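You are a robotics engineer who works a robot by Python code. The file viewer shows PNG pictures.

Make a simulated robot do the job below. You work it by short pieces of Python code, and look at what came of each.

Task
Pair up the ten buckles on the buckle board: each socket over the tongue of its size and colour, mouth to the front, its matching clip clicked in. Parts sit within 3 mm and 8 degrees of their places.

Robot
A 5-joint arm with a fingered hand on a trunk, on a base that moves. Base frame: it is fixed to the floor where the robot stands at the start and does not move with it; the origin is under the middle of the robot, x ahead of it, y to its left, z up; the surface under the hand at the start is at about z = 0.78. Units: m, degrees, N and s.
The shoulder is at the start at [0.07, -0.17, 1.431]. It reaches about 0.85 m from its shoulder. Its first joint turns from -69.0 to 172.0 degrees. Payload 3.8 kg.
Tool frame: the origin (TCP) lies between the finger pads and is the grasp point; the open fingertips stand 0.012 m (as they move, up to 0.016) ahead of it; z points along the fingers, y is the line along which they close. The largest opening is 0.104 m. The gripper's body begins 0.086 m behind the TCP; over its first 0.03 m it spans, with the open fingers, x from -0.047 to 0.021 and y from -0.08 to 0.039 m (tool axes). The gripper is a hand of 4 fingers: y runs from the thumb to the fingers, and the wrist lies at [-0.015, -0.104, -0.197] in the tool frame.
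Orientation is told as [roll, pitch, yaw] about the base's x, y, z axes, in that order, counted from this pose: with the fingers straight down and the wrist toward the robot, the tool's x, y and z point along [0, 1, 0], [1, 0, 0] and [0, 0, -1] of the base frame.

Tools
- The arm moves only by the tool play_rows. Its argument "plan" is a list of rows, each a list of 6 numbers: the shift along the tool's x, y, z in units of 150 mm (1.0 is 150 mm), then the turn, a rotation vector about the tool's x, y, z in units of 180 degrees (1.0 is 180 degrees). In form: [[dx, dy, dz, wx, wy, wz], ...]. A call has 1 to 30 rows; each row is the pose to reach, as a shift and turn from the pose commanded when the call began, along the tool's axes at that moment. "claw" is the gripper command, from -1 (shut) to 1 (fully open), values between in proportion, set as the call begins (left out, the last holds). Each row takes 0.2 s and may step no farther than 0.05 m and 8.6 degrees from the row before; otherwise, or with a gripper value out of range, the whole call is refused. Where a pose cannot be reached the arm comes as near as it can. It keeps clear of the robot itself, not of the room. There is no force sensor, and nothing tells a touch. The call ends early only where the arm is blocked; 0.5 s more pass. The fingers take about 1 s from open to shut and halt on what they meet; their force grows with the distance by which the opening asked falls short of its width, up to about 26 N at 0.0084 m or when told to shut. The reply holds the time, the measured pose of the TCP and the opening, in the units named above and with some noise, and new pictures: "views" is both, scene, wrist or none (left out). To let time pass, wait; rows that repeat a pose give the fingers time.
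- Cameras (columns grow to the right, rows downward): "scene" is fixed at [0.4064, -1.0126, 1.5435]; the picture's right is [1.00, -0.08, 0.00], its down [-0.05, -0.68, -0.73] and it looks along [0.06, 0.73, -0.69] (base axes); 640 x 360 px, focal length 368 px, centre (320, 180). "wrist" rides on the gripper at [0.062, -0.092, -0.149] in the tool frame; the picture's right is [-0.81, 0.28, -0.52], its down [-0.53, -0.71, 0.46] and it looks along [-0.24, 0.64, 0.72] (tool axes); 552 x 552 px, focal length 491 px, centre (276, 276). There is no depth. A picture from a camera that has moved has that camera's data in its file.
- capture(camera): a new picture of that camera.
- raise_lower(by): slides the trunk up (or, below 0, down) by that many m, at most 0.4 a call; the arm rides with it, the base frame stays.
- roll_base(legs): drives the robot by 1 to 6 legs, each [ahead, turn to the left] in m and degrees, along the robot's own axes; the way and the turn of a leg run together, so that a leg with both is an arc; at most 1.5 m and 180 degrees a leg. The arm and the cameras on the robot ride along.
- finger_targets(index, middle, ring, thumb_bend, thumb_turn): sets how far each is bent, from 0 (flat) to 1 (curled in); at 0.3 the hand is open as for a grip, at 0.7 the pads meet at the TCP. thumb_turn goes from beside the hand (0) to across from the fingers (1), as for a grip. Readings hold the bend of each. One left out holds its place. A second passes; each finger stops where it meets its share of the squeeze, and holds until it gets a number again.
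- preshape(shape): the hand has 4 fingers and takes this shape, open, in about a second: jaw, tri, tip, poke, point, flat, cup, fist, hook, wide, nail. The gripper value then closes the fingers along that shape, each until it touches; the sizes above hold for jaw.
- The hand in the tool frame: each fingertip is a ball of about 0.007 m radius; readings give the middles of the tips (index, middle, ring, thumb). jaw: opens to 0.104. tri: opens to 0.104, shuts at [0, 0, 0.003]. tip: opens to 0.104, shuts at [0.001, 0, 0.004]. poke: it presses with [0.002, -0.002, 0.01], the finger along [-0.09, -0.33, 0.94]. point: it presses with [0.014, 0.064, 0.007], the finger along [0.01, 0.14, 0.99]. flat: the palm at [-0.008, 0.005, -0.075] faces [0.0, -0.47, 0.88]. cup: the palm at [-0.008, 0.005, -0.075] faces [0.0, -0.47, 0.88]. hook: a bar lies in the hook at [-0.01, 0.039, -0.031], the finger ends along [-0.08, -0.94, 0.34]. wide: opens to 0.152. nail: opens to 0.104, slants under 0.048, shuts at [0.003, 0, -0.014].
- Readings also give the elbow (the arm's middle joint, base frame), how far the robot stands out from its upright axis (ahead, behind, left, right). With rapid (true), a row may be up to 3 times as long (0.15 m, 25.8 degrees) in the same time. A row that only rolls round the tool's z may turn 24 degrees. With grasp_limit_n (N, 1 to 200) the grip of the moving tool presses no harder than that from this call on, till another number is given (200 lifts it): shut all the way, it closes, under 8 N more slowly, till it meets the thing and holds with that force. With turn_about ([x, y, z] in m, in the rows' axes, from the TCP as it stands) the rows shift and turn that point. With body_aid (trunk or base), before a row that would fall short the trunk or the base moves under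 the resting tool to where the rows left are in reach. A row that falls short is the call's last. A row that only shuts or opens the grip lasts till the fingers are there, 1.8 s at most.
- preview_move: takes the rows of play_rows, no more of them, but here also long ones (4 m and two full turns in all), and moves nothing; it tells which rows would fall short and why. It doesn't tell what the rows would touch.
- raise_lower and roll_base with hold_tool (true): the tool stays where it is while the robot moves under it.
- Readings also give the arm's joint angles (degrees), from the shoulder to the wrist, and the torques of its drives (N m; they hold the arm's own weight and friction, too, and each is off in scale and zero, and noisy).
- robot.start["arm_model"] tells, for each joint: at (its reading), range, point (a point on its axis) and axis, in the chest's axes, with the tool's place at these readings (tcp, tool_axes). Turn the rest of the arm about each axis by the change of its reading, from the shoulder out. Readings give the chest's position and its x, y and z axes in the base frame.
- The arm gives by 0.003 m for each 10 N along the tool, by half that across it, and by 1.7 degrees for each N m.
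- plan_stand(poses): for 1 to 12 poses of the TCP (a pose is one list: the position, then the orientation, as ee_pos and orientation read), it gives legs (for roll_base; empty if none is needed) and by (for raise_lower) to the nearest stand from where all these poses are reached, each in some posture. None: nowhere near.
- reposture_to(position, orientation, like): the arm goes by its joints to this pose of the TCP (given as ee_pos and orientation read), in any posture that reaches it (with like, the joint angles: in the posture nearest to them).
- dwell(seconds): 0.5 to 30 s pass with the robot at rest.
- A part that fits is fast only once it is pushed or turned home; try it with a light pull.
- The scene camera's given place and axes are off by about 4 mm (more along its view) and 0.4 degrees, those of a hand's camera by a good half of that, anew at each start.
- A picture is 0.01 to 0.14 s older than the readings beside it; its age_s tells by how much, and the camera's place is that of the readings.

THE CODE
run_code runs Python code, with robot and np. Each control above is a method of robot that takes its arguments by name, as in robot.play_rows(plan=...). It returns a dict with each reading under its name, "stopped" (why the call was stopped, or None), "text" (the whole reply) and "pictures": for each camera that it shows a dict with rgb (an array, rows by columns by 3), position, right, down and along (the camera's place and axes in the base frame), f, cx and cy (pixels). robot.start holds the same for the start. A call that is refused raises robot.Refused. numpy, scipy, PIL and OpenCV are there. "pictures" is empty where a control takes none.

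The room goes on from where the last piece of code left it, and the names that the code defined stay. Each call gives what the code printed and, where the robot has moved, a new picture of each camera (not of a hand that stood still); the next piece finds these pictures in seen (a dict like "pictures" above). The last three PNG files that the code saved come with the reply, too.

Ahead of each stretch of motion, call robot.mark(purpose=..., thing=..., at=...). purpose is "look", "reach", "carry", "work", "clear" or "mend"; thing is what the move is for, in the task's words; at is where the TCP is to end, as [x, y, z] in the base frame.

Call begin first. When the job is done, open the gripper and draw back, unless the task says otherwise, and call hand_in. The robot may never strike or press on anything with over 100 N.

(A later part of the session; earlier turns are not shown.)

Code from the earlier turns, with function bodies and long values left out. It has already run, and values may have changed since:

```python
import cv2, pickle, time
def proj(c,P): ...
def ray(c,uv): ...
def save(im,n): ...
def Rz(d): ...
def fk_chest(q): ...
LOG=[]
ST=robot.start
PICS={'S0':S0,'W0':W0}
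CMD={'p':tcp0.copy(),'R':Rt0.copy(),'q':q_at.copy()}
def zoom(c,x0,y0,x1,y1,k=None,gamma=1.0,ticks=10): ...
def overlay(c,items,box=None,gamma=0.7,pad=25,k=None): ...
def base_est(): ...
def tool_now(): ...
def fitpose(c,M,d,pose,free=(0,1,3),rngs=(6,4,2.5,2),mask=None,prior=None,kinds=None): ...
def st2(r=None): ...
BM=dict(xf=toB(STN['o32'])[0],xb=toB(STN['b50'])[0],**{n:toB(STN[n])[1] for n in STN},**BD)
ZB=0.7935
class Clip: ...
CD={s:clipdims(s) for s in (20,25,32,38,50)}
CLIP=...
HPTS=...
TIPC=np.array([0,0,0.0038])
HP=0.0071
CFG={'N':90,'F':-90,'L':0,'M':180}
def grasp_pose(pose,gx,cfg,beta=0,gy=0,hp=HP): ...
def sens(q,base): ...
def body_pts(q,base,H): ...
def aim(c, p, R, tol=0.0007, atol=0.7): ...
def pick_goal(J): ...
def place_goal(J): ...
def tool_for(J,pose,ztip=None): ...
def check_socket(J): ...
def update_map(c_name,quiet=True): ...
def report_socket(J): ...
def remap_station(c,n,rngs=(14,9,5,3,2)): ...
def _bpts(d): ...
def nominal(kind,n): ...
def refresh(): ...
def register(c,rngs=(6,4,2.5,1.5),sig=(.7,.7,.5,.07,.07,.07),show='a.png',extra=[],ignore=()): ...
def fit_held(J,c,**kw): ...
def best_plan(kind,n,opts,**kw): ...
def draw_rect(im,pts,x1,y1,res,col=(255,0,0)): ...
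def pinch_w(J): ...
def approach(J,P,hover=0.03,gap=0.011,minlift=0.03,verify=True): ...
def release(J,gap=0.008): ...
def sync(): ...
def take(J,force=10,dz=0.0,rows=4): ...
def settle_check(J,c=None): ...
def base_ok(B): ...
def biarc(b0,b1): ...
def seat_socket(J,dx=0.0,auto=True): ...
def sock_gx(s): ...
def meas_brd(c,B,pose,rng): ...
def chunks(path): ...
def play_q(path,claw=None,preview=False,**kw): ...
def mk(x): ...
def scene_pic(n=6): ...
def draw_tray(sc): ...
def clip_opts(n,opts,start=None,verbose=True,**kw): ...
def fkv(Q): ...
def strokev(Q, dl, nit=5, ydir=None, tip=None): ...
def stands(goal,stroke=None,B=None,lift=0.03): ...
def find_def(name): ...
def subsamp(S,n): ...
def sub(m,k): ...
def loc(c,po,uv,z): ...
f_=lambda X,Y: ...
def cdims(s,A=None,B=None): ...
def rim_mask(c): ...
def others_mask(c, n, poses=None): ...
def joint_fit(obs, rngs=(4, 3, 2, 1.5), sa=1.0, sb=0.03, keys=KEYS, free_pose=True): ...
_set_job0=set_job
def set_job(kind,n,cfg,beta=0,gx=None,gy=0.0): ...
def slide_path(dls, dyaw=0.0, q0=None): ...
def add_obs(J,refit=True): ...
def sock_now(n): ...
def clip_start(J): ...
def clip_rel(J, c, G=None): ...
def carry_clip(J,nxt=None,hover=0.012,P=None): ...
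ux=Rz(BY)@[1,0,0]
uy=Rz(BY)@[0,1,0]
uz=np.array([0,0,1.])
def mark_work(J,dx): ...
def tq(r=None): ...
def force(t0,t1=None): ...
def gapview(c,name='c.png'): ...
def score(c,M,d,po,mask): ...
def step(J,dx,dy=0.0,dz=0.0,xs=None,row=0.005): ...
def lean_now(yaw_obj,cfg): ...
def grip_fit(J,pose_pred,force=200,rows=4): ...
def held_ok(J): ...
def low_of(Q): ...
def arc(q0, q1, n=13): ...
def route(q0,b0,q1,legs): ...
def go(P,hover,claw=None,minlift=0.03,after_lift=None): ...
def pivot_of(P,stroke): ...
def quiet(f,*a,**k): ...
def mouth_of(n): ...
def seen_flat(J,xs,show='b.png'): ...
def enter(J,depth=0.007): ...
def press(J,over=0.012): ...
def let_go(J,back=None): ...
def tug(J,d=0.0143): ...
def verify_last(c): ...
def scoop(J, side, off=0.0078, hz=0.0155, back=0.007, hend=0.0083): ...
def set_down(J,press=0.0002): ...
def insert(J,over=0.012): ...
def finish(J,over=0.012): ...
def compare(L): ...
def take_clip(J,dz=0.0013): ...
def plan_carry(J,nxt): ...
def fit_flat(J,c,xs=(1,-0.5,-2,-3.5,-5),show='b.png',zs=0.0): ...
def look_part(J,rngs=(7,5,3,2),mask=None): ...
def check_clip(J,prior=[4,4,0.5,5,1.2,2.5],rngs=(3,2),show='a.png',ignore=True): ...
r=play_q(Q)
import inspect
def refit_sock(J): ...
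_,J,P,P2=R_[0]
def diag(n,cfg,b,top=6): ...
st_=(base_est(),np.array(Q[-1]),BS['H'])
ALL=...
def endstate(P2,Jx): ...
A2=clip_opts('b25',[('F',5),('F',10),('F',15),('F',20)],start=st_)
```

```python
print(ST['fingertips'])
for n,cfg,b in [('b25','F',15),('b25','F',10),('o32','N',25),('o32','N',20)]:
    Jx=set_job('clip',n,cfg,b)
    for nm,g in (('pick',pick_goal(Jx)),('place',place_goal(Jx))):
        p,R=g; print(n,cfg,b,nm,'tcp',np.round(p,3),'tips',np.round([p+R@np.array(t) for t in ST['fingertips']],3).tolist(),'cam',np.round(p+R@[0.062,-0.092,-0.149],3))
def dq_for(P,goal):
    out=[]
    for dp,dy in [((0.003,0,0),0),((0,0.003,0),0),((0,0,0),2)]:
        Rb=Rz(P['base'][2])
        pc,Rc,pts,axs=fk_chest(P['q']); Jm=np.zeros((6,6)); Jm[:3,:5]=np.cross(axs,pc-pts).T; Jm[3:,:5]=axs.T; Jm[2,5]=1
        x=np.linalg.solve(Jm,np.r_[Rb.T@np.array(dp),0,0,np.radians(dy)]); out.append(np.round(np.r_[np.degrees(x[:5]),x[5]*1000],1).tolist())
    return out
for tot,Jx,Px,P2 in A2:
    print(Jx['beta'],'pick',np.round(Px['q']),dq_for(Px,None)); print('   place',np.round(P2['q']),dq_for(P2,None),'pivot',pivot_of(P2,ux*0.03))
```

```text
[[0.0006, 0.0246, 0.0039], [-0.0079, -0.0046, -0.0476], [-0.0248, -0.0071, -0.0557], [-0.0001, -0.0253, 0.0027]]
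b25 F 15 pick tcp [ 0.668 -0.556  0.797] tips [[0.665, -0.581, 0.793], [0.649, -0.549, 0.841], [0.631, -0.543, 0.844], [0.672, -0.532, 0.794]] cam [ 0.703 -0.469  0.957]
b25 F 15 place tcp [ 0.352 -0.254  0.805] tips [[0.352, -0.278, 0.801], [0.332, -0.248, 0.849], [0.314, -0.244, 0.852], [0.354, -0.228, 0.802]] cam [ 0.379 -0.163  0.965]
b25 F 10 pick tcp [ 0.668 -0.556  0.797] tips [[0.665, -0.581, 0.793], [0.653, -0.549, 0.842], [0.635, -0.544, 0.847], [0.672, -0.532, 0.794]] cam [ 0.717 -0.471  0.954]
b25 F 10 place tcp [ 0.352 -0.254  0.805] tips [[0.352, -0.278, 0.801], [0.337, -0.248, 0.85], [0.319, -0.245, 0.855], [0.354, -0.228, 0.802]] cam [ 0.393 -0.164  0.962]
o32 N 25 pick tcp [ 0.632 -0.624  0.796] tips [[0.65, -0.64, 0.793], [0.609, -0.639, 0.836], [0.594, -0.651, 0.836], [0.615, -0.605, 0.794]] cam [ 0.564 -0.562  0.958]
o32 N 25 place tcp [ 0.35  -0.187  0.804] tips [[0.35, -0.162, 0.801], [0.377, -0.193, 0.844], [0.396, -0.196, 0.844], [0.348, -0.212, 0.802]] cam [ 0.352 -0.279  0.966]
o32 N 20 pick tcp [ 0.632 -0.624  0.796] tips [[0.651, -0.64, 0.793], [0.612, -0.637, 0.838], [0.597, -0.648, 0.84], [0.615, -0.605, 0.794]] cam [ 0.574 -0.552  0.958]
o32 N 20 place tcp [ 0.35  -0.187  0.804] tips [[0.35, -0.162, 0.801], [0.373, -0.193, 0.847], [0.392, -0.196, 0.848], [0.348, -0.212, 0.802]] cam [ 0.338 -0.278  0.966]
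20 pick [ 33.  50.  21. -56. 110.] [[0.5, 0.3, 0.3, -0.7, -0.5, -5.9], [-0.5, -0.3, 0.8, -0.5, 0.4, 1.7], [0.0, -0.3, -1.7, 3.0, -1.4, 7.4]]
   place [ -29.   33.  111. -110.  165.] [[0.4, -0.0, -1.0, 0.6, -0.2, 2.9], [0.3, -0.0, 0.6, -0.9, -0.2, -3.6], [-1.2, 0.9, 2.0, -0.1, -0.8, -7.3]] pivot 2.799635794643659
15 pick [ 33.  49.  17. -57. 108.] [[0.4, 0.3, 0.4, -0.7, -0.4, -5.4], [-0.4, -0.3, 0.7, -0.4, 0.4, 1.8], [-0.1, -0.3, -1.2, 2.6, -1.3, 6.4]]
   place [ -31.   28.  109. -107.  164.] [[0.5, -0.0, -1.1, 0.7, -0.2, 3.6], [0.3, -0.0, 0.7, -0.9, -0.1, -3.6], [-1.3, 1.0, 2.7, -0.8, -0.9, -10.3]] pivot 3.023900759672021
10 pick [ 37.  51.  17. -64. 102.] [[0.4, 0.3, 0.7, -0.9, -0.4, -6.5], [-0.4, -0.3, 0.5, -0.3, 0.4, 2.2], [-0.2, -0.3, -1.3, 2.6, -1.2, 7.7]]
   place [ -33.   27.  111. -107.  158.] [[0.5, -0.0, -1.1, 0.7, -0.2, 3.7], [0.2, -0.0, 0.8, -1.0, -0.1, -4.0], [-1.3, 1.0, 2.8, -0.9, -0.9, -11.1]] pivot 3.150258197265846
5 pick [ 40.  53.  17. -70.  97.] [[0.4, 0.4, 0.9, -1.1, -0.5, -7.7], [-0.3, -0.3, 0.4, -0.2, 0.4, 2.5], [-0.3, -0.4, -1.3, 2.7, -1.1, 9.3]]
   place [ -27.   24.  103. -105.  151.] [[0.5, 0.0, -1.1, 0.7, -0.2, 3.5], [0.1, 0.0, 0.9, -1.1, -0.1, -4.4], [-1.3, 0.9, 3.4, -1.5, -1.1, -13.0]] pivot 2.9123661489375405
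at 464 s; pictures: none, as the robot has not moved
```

```python
p=tool_now()[0]; robot.mark(purpose='clear',thing=J['name'],at=[float(p[0]),float(p[1]),float(p[2]+0.032)])
Q,db=slide_path([uz*0.008,uz*0.02,uz*0.032]); r=play_q(Q); st2()
A2=clip_opts('b25',[('F',15)])
_,J,P,P2=A2[0]
approach(J,P,minlift=0.0,gap=0.012)
```

```text
z cmd 0.8390 ee [0.3933, -0.1258, 0.8358] [3.4, -0.3, -96.1] w 0.037 tips [0.0006, 0.0246, 0.0039] [-0.0001, -0.0253, 0.0027] tq [ 5.62  8.3   4.83 -0.41  0.04] dq [ 0.13  0.08 -0.43  0.11  0.  ]
b25 F 15 total 14.5 | legs [[-0.0, -27.5], [0.11, 1.28]] base [-0.04 -0.13 34.85] q [ 33.  49.  17. -57. 108.] H 1.28/1.47 base | legs [[-0.04, 22.5]] base [-0.07 -0.16 57.35] q [ -31.   28.  109. -107.  164.] H 1.36/1.40
CHECK orange 20 mm clip clip - home mm [-0.07  0.54 -0.02] yaw 0.1 tilt [ 0.6 -0.5] rms 0.46 n 58 scores [41, 41, 41, 30, 30]
base [-0.0446 -0.1288 34.9042] miss [-0.0025 -0.0028  0.0497]
z cmd 0.8266 ee [0.6717, -0.5545, 0.8229] [15.0, 0.2, -99.2] w 0.0438 tips [0.0001, 0.029, 0.0041] [0.0002, -0.0306, 0.0028] tq [ 8.27 15.3   4.17  0.25 -0.01] dq [ 0.19  0.1   0.17 -0.31  0.06]
fit [ 0.6789 -0.5592  0.7858 -9.637 ] moved mm [-0.4086 -0.9555] deg -0.7 rms 0.41 n 124 [77, 78, 43, 78, 78, 32, 63, 63, 31]
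at 473 s; pictures: scene, wrist, c.png, a.png
```

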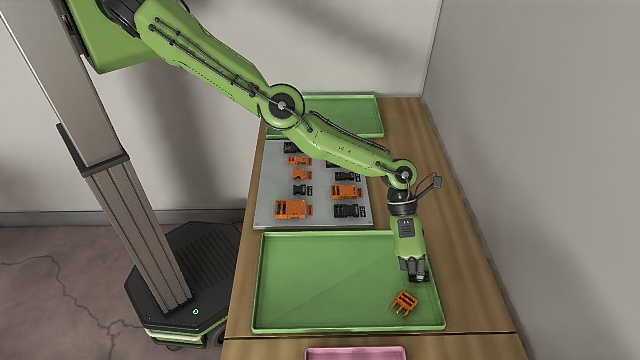

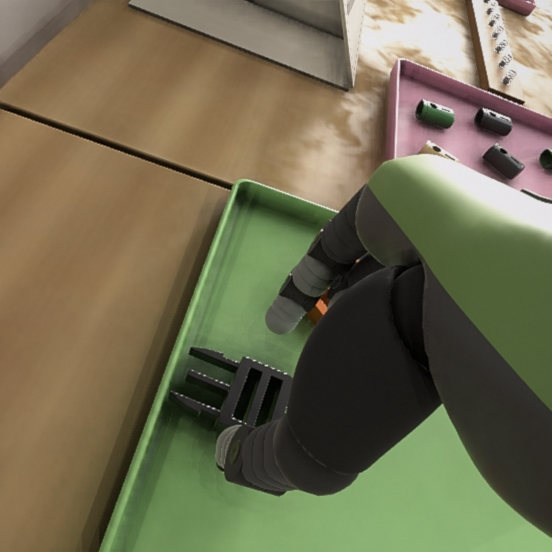

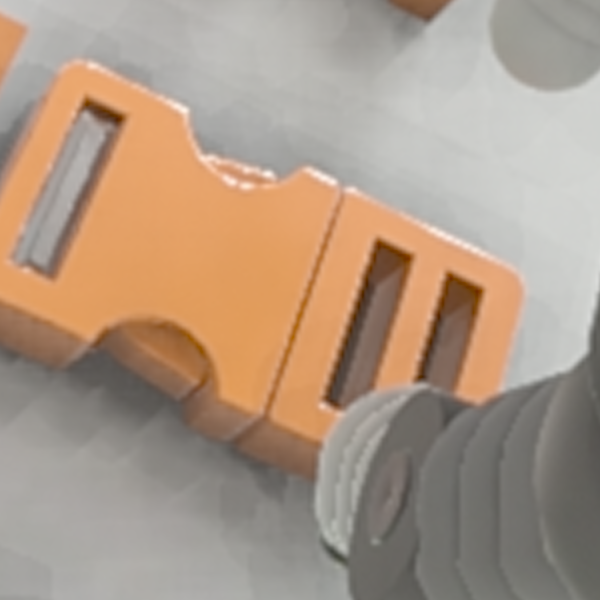

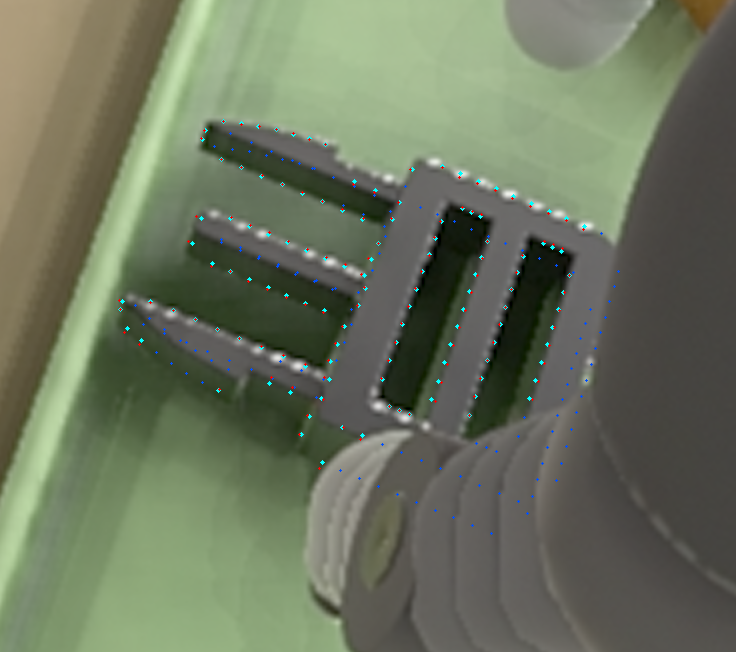

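```python
take_clip(J,0.0015)
print(held_ok(J))
```

```text
aim: shift mm [ -3.9131  -3.1066 -26.9449] yaw -0.41 tilt [-0.1104  0.0601]
z cmd 0.7996 ee [0.6675, -0.5574, 0.799] [15.1, 0.1, -99.2] w 0.0438 tips [0.0001, 0.029, 0.0041] [0.0002, -0.0306, 0.0028] tq [ 6.97 13.88  3.76  0.27  0.05] dq [ 0.09  0.04  0.08  0.07 -0.24]
z cmd 0.7996 ee [0.6678, -0.5569, 0.7977] [15.0, 0.1, -99.2] w 0.0249 tips [-0.0002, 0.0212, 0.0045] [-0.0003, -0.0217, 0.003] tq [ 7.83 14.3   4.18  0.22  0.02] dq [ 0.09  0.04 -0.02  0.17 -0.24]
expected [-11.9   0.  -12.6] [179.5  -0.    0.1]
scores [69, 68, 67, 52, 50, 41, 40]
held mm [-12.2  -0.  -12.4] deg [179.4  -0.3   1. ] rms 0.53 n 119 [0.08 0.16 0.25 0.23 0.32 0.45]
held True
True
at 476 s; pictures: scene, wrist, b.png
```

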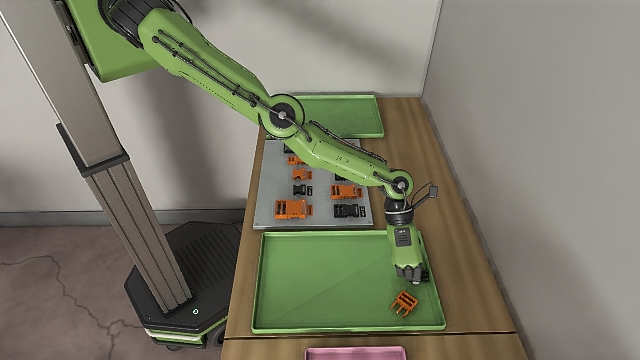

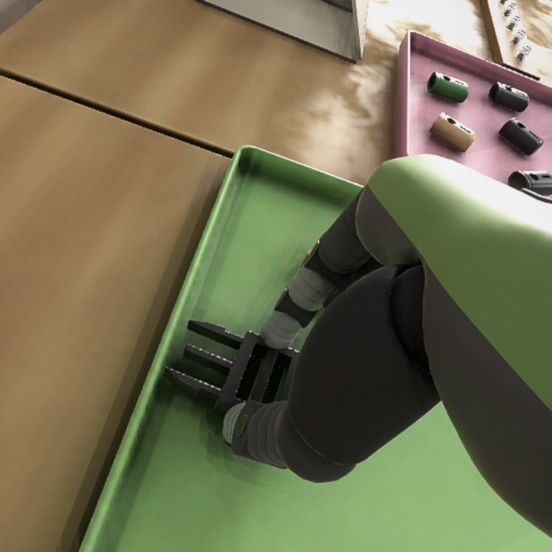

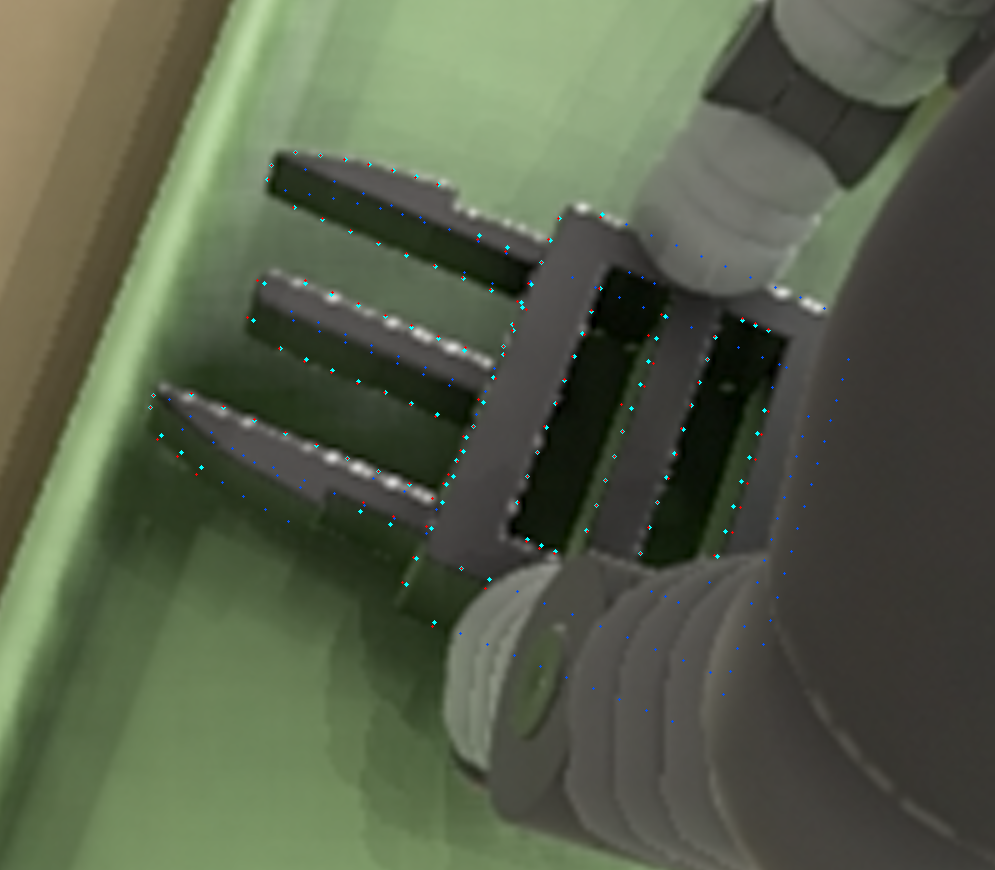

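```python
Q,db=slide_path([-ux*0.004+uz*0.001]); print(db,np.round(Q[0]-CMD['q'],1))
assert abs(db[0])<2
goal=tool_for(J,clip_start(J))
Pc=plan_carry(J,('o32','N',25))
print(dq_for(Pc,None))
assert Pc is not None and abs(pivot_of(Pc,ux*0.03))<5
robot.mark(purpose='carry',thing=J['name'],at=[float(x) for x in goal[0]])
play_q(Q)
carry_clip(J,P=Pc,hover=0.014)
```

```text
[-1.715] [ 1.   0.1 -1.  -1.  -1.7]
cost 11.3 (6.2) legs [[-0.002, 17.5], [-0.063, 6.571]] base [-0.079  -0.1802 58.9235] q [ -29.    27.9  108.6 -108.8  163.9] H 1.357 Hc 1.396 base wall -0.030 sens [array([ 1.22 , -1.221]), np.float64(-0.005), np.float64(7.67)]
pivot 3.2
[[0.4, 0.0, -1.1, 0.7, -0.2, 3.7], [0.3, 0.0, 0.7, -0.9, -0.1, -3.7], [-1.2, 1.0, 2.8, -0.8, -1.0, -10.4]]
base [-0.0763 -0.1785 58.9026] miss [ 0.0027  0.0017 -0.0209]
z cmd 0.8203 ee [0.3504, -0.2533, 0.8192] [15.1, 0.1, -92.5] w 0.0 tips [0.0021, 0.0037, 0.0036] [-0.0045, -0.0014, 0.0018] tq [-1.7   6.12  4.69 -0.27 -0.03] dq [-0.03  0.07 -0.08  0.34  0.13]
scores [11, 9, 8, 7, 6]
held mm [-16.    1.4 -12.7] deg [179.7  -0.6   1.5] rms 0.46 n 35 [0.18 0.3  0.48 0.49 0.89 1.09]
register dv [ 0.09 -0.83 -0.03  0.04  0.    0.02] sd [0.09 0.15 0.2 ] rms 0.18 {'b25': 50, 'o50': 46, 'B': 7, 'sb25': 65, 'so32': 41}
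face - mouth mm [-24.17  -1.21  13.05] prong tips [-1.1  -1.02 12.52] yaw 0.46 (socket 0.87) pitch up -1.3 roll -0.5
pivot over the stroke [3.1973]
at 486 s; pictures: scene, wrist, a.png
```

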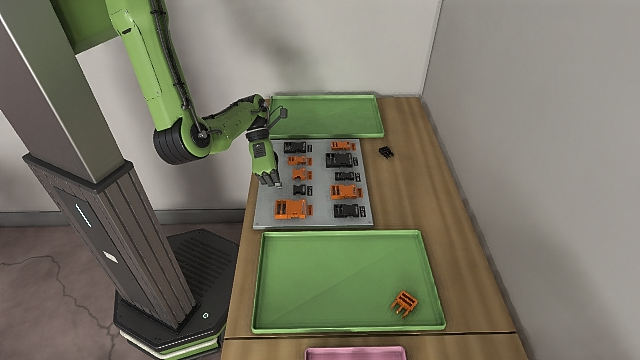

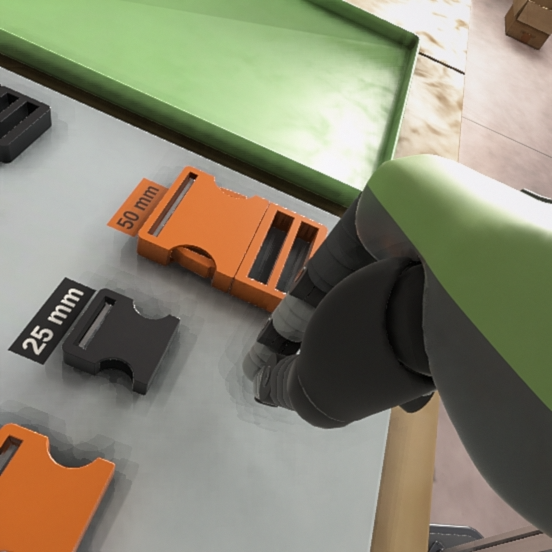

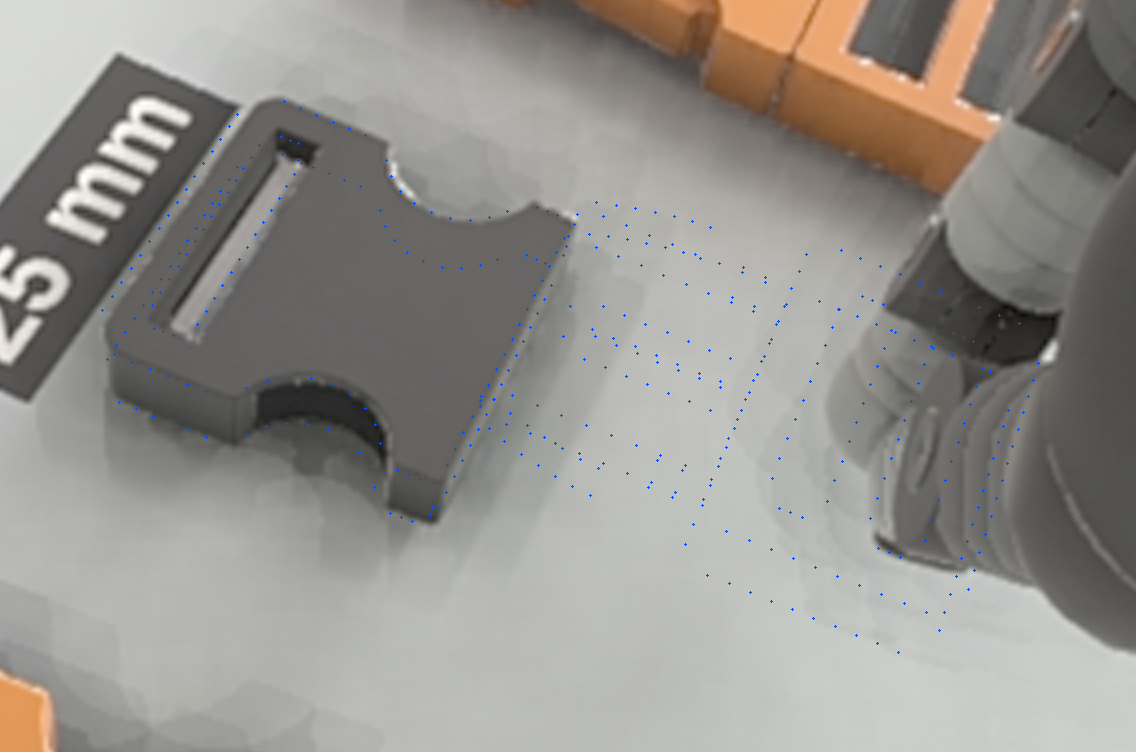

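```python
s=scene_pic(12)
save(zoom(s,366,134,408,170,k=22,gamma=0.6,ticks=10)[0],'a.png')
save(zoom(s,245,120,415,235,k=7,gamma=0.8,ticks=20)[0],'b.png')
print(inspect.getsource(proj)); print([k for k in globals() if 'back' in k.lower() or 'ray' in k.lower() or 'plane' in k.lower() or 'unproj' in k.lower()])
print([ (t,r['clock']) for t,r in LOG[-5:]])
```

```text
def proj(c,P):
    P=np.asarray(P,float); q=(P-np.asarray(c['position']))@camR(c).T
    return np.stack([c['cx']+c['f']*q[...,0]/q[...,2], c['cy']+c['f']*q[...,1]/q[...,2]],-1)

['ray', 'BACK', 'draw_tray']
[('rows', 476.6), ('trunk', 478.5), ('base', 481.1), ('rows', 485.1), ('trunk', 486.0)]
at 486 s; pictures: a.png, b.png
```

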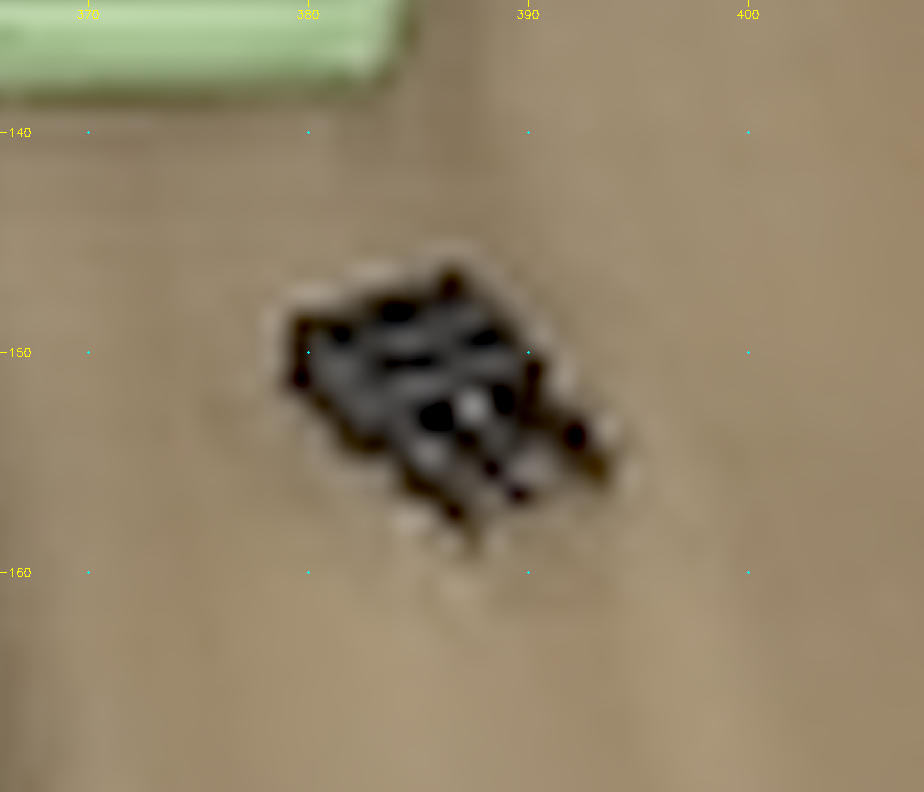

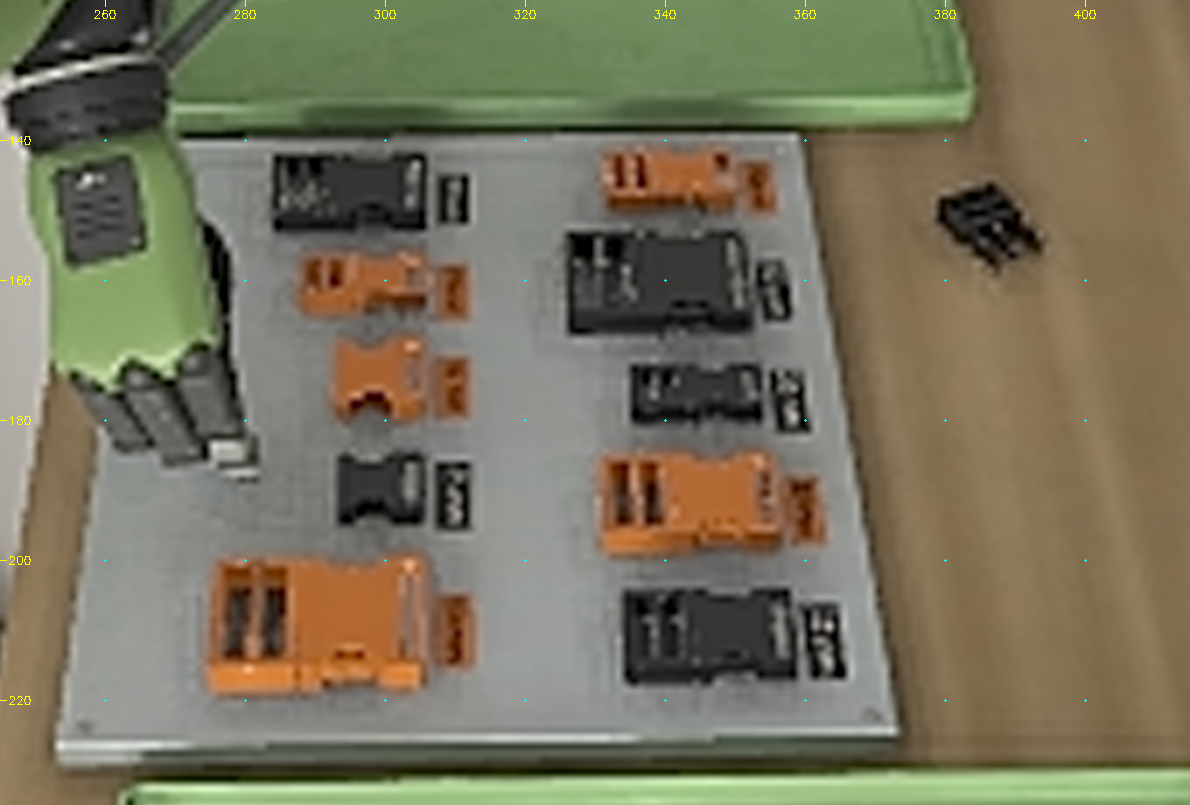

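```python
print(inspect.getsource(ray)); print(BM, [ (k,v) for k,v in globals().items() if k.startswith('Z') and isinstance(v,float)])
qa=np.array([34.0332, 49.1859, 15.8316, -58.2565, 107.0437]); qb=CMD['q'].copy(); b=base_est()
for q in arc(qa,qb):
    P_,rad=body_pts(q,b,1.3958); pc,Rc=fk_chest(q)[:2]; Rw=Rz(b[2])@Rc
    print(np.round(q),'tcp',np.round(Rz(b[2])@pc+[b[0],b[1],1.3958],3),'tool z',np.round(Rw[:,2],2),'low %.3f maxx %.3f'%((P_[:,2]-rad).min(),(P_[:,0]+rad).max()))
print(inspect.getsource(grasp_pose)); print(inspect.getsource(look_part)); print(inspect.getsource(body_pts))
```

```text
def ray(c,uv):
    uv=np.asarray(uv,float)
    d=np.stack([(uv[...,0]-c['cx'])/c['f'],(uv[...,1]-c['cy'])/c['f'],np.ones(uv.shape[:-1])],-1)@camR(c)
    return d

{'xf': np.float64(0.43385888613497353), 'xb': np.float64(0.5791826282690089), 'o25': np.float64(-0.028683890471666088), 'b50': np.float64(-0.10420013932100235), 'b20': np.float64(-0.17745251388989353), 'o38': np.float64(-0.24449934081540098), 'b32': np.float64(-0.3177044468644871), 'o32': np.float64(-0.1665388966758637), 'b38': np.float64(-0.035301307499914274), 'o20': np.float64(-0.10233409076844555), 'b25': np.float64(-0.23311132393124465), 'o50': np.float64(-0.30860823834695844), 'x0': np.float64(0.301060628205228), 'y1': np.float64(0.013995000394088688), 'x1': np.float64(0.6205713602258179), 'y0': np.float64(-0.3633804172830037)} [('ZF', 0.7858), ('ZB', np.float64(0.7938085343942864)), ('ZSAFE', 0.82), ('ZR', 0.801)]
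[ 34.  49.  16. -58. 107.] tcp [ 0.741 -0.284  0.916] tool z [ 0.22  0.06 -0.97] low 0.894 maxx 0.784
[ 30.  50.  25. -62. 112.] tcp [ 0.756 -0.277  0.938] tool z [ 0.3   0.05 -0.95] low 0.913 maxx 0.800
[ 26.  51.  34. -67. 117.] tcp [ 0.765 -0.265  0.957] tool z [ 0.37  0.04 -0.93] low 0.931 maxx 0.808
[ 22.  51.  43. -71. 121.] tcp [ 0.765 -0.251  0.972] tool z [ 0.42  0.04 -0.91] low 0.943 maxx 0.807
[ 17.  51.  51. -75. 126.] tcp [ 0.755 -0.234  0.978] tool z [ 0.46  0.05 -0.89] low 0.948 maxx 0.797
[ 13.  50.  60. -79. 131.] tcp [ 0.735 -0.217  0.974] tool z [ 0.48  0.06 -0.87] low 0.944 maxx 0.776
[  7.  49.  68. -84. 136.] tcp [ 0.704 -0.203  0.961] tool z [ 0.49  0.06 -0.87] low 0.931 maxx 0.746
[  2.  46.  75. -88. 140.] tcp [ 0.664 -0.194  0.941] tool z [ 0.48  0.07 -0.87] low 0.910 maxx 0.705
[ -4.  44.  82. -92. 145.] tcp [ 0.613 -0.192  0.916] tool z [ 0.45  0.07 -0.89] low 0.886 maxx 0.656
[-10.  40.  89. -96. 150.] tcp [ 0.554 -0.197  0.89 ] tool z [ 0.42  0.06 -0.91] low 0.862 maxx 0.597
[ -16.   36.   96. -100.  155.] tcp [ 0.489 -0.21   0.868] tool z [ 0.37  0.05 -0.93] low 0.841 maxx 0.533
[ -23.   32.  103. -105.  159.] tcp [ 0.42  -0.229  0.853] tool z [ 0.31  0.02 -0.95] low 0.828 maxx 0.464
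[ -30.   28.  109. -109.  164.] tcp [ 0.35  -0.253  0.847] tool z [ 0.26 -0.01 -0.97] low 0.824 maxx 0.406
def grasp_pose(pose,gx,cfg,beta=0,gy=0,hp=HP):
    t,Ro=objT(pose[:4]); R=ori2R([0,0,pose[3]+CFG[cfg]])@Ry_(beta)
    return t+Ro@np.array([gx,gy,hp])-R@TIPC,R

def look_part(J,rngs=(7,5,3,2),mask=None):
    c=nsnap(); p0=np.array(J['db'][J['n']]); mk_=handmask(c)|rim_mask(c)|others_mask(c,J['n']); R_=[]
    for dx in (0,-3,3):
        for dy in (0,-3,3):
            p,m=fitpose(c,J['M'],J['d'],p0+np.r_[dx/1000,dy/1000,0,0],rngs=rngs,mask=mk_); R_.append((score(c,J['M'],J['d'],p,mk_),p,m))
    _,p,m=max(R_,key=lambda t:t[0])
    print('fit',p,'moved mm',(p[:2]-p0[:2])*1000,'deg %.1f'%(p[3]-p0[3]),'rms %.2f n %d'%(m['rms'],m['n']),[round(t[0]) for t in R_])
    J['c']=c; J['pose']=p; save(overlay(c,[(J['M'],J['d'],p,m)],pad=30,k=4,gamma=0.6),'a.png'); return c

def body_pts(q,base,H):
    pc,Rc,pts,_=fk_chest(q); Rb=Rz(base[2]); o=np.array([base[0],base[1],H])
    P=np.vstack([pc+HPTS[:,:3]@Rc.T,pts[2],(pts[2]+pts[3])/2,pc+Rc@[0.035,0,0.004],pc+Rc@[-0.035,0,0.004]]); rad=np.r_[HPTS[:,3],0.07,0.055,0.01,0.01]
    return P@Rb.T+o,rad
at 486 s; pictures: none, as the robot has not moved
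```

```python
def onz(c,uv,z):
    d=ray(c,uv); p=np.array(c['position']); return p+d*((z-p[2])/d[...,2])[...,None]
save(zoom(s,400,80,540,360,k=4,gamma=0.8,ticks=20)[0],'a.png')
for uv in [(421,98),(440,146),(470,220),(514,330)]:
    P_=onz(s,np.array(uv,float),0.7838); print(uv,np.round(P_,3),'board axes',round(P_@ux,3),round(P_@uy,3))
ZT=0.7838
print(onz(s,np.array([386.,153.]),ZT+0.005))
R3=[]
p0=onz(s,np.array([386.,153.]),ZT+0.008)
for dx in (-0.004,0,0.004):
  for dy in (-0.004,0,0.004):
    for yw in (-70,-60,-50):
        po,m=fitpose(s,Clip,CD[25],np.array([p0[0]+dx,p0[1]+dy,ZT,yw]),rngs=(2.5,2,1.5),mask=np.zeros(s['rgb'].shape[:2],np.uint8)); R3.append((score(s,Clip,CD[25],po,np.zeros(s['rgb'].shape[:2],np.uint8)),po,m))
R3.sort(key=lambda t:-t[0]); print([(round(a),np.round(p,4).tolist()) for a,p,m in R3[:6]])
save(overlay(s,[(Clip,CD[25],R3[0][1],None)],pad=8,k=24,gamma=0.6),'b.png')
```

```text
(421, 98) [0.9   0.229 0.784] board axes 0.885 0.279
(440, 146) [ 0.879 -0.076  0.784] board axes 0.882 -0.025
(470, 220) [ 0.859 -0.397  0.784] board axes 0.88 -0.348
(514, 330) [ 0.839 -0.698  0.784] board axes 0.877 -0.649
[ 0.6901 -0.1042  0.7888]
[(75, [0.6937, -0.1035, 0.7838, -68.7149]), (73, [0.6956, -0.1038, 0.7838, -58.4901]), (71, [0.6916, -0.1042, 0.7838, -76.4682]), (71, [0.6915, -0.1044, 0.7838, -76.5096]), (70, [0.6915, -0.1044, 0.7838, -76.7771]), (70, [0.6915, -0.1043, 0.7838, -77.1791])]
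at 486 s; pictures: a.png, b.png
```

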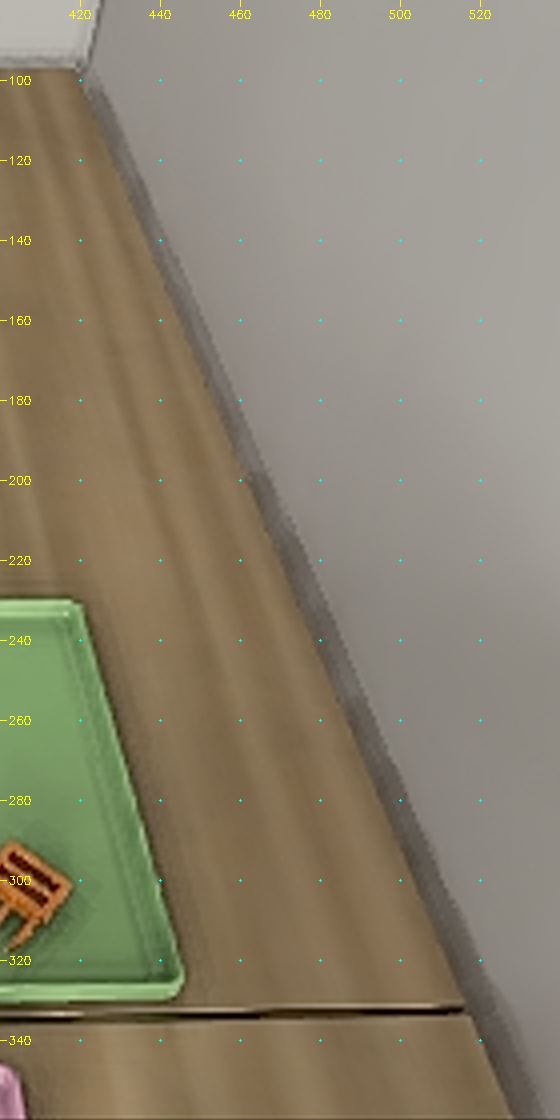

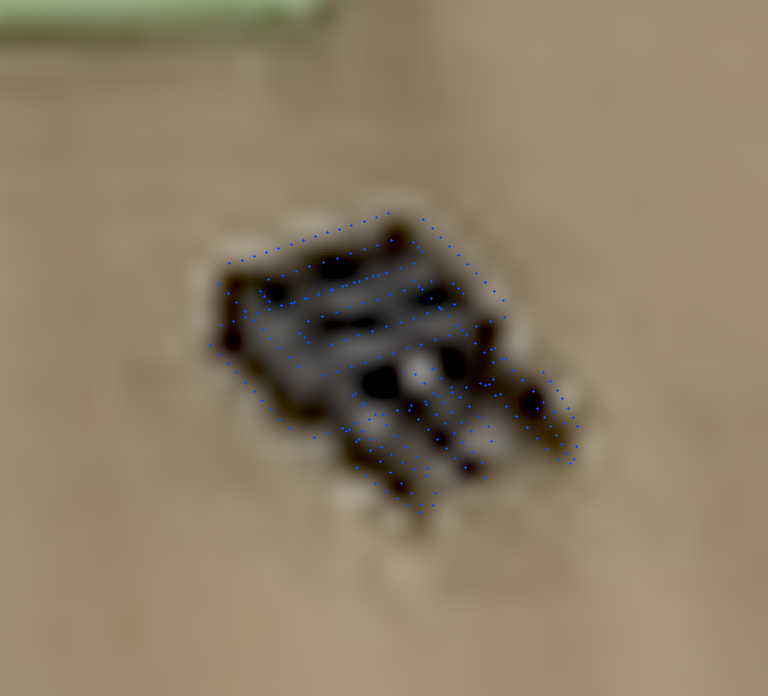

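```python
for nm,key in (('a.png','V153'),('b.png','V154')):
    c=PICS[key]; quiet(register,c,show=None)
    im,(x0,y0,k)=zoom(c,0,30,210,330,k=4,gamma=0.55,ticks=0)
    for z,col in ((ZB,(255,0,0)),(ZB-0.008,(0,255,255)),(ZB-0.010,(255,255,0)),(ZB-0.012,(255,0,255))):
        for xb in np.arange(0.44,0.621,0.01):
            uv=proj(c,ux*xb+uy*BM['y0']+uz*z); cv2.circle(im,(int((uv[0]-x0)*k),int((uv[1]-y0)*k)),1,col,-1)
    save(im,nm)
```

```text
at 486 s; pictures: a.png, b.png
```

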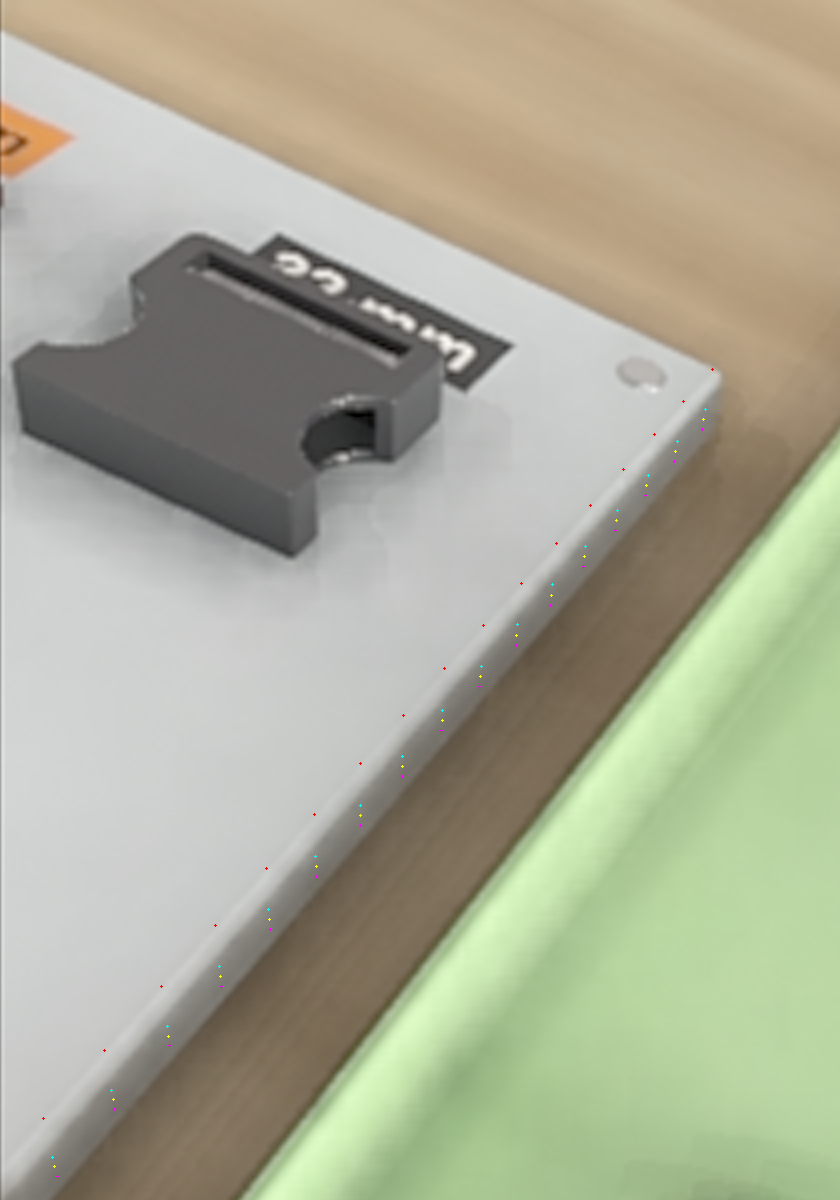

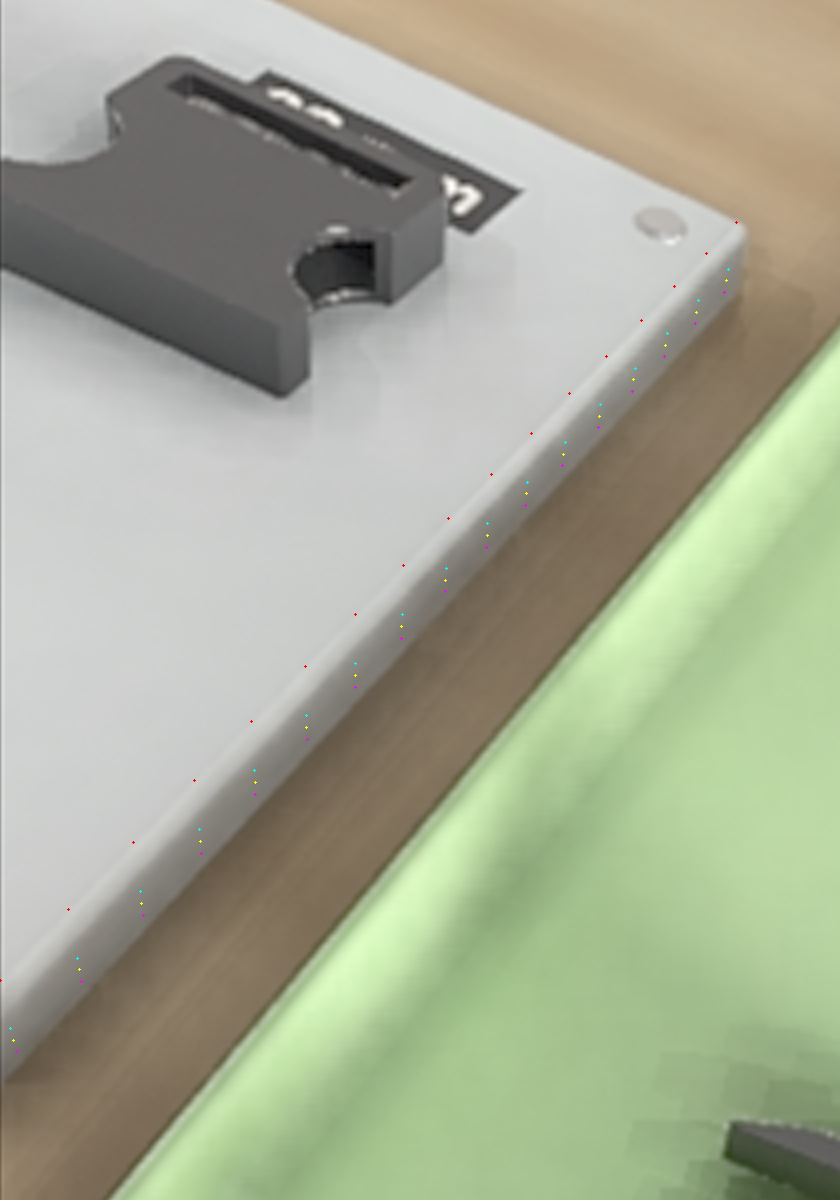

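```python
ZT=0.7820
pz=R3[0][1].copy(); pz[2]=ZT
po,m=fitpose(s,Clip,CD[25],pz,rngs=(2,1.5),mask=np.zeros(s['rgb'].shape[:2],np.uint8)); print(po)
CLIP['b25']=po
print(CFG,HP,TIPC)
R_=compare([('b25',[('F',0),('F',10),('F',20),('F',30),('F',-10),('F',-20),('F',-30),('N',0),('N',10),('N',-10),('N',-20),('N',-30),('N',20)])])
```

```text
[  0.6923  -0.1022   0.782  -76.4468]
{'N': 90, 'F': -90, 'L': 0, 'M': 180} 0.0071 [0.     0.     0.0038]
b25 N -20 total 8.5 | legs [] base [-0.08 -0.18 58.91] q [ 19.  38.  54. -56.  31.] H 1.30/1.40 | legs [] base [-0.08 -0.18 58.91] q [-51.  40.  89.   5.   6.] H 1.42 pivot -1.6
b25 N -30 total 9.8 | legs [[0.03, 15.0]] base [-0.07 -0.15 73.91] q [  2.  46.  45. -49.  48.] H 1.35/1.41 | legs [[0.0, -30.0]] base [-0.07 -0.15 43.91] q [-51.  43. 104.  -5.  -8.] H 1.36 pivot -2.0
b25 N 20 total 10.1 | legs [] base [-0.08 -0.18 58.91] q [-54. 105.  75.   1. 153.] H 1.15/1.39 | legs [[-0.06, -22.5]] base [-0.12 -0.22 36.41] q [-54. 115. 104.  31.  85.] H 1.16 pivot -5.8
b25 N 0 total 10.7 | legs [[0.1, 7.5], [0.01, 13.7]] base [-0.03 -0.08 80.11] q [-57.  67.  64. -11. 123.] H 1.33/1.39 | legs [] base [-0.03 -0.08 80.11] q [-60.  30.  54.  44.  24.] H 1.44 pivot -1.4
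b25 N 10 total 10.7 | legs [[0.07, 0.0], [-0.02, 34.49]] base [-0.05 -0.14 93.4 ] q [-40.  52.  28.  16. 119.] H 1.36/1.40 | legs [] base [-0.05 -0.14 93.4 ] q [-59.  28.  45.  53.  39.] H 1.43 pivot -2.0
b25 N -10 total 11.7 | legs [[-0.07, 0.0], [0.04, -7.25]] base [-0.09 -0.21 51.66] q [ 37.  29.  31. -41.  23.] H 1.31/1.39 | legs [] base [-0.09 -0.21 51.66] q [-59.  69. 110.  -5.  34.] H 1.32 pivot -2.5
at 486 s; pictures: none, as the robot has not moved
```

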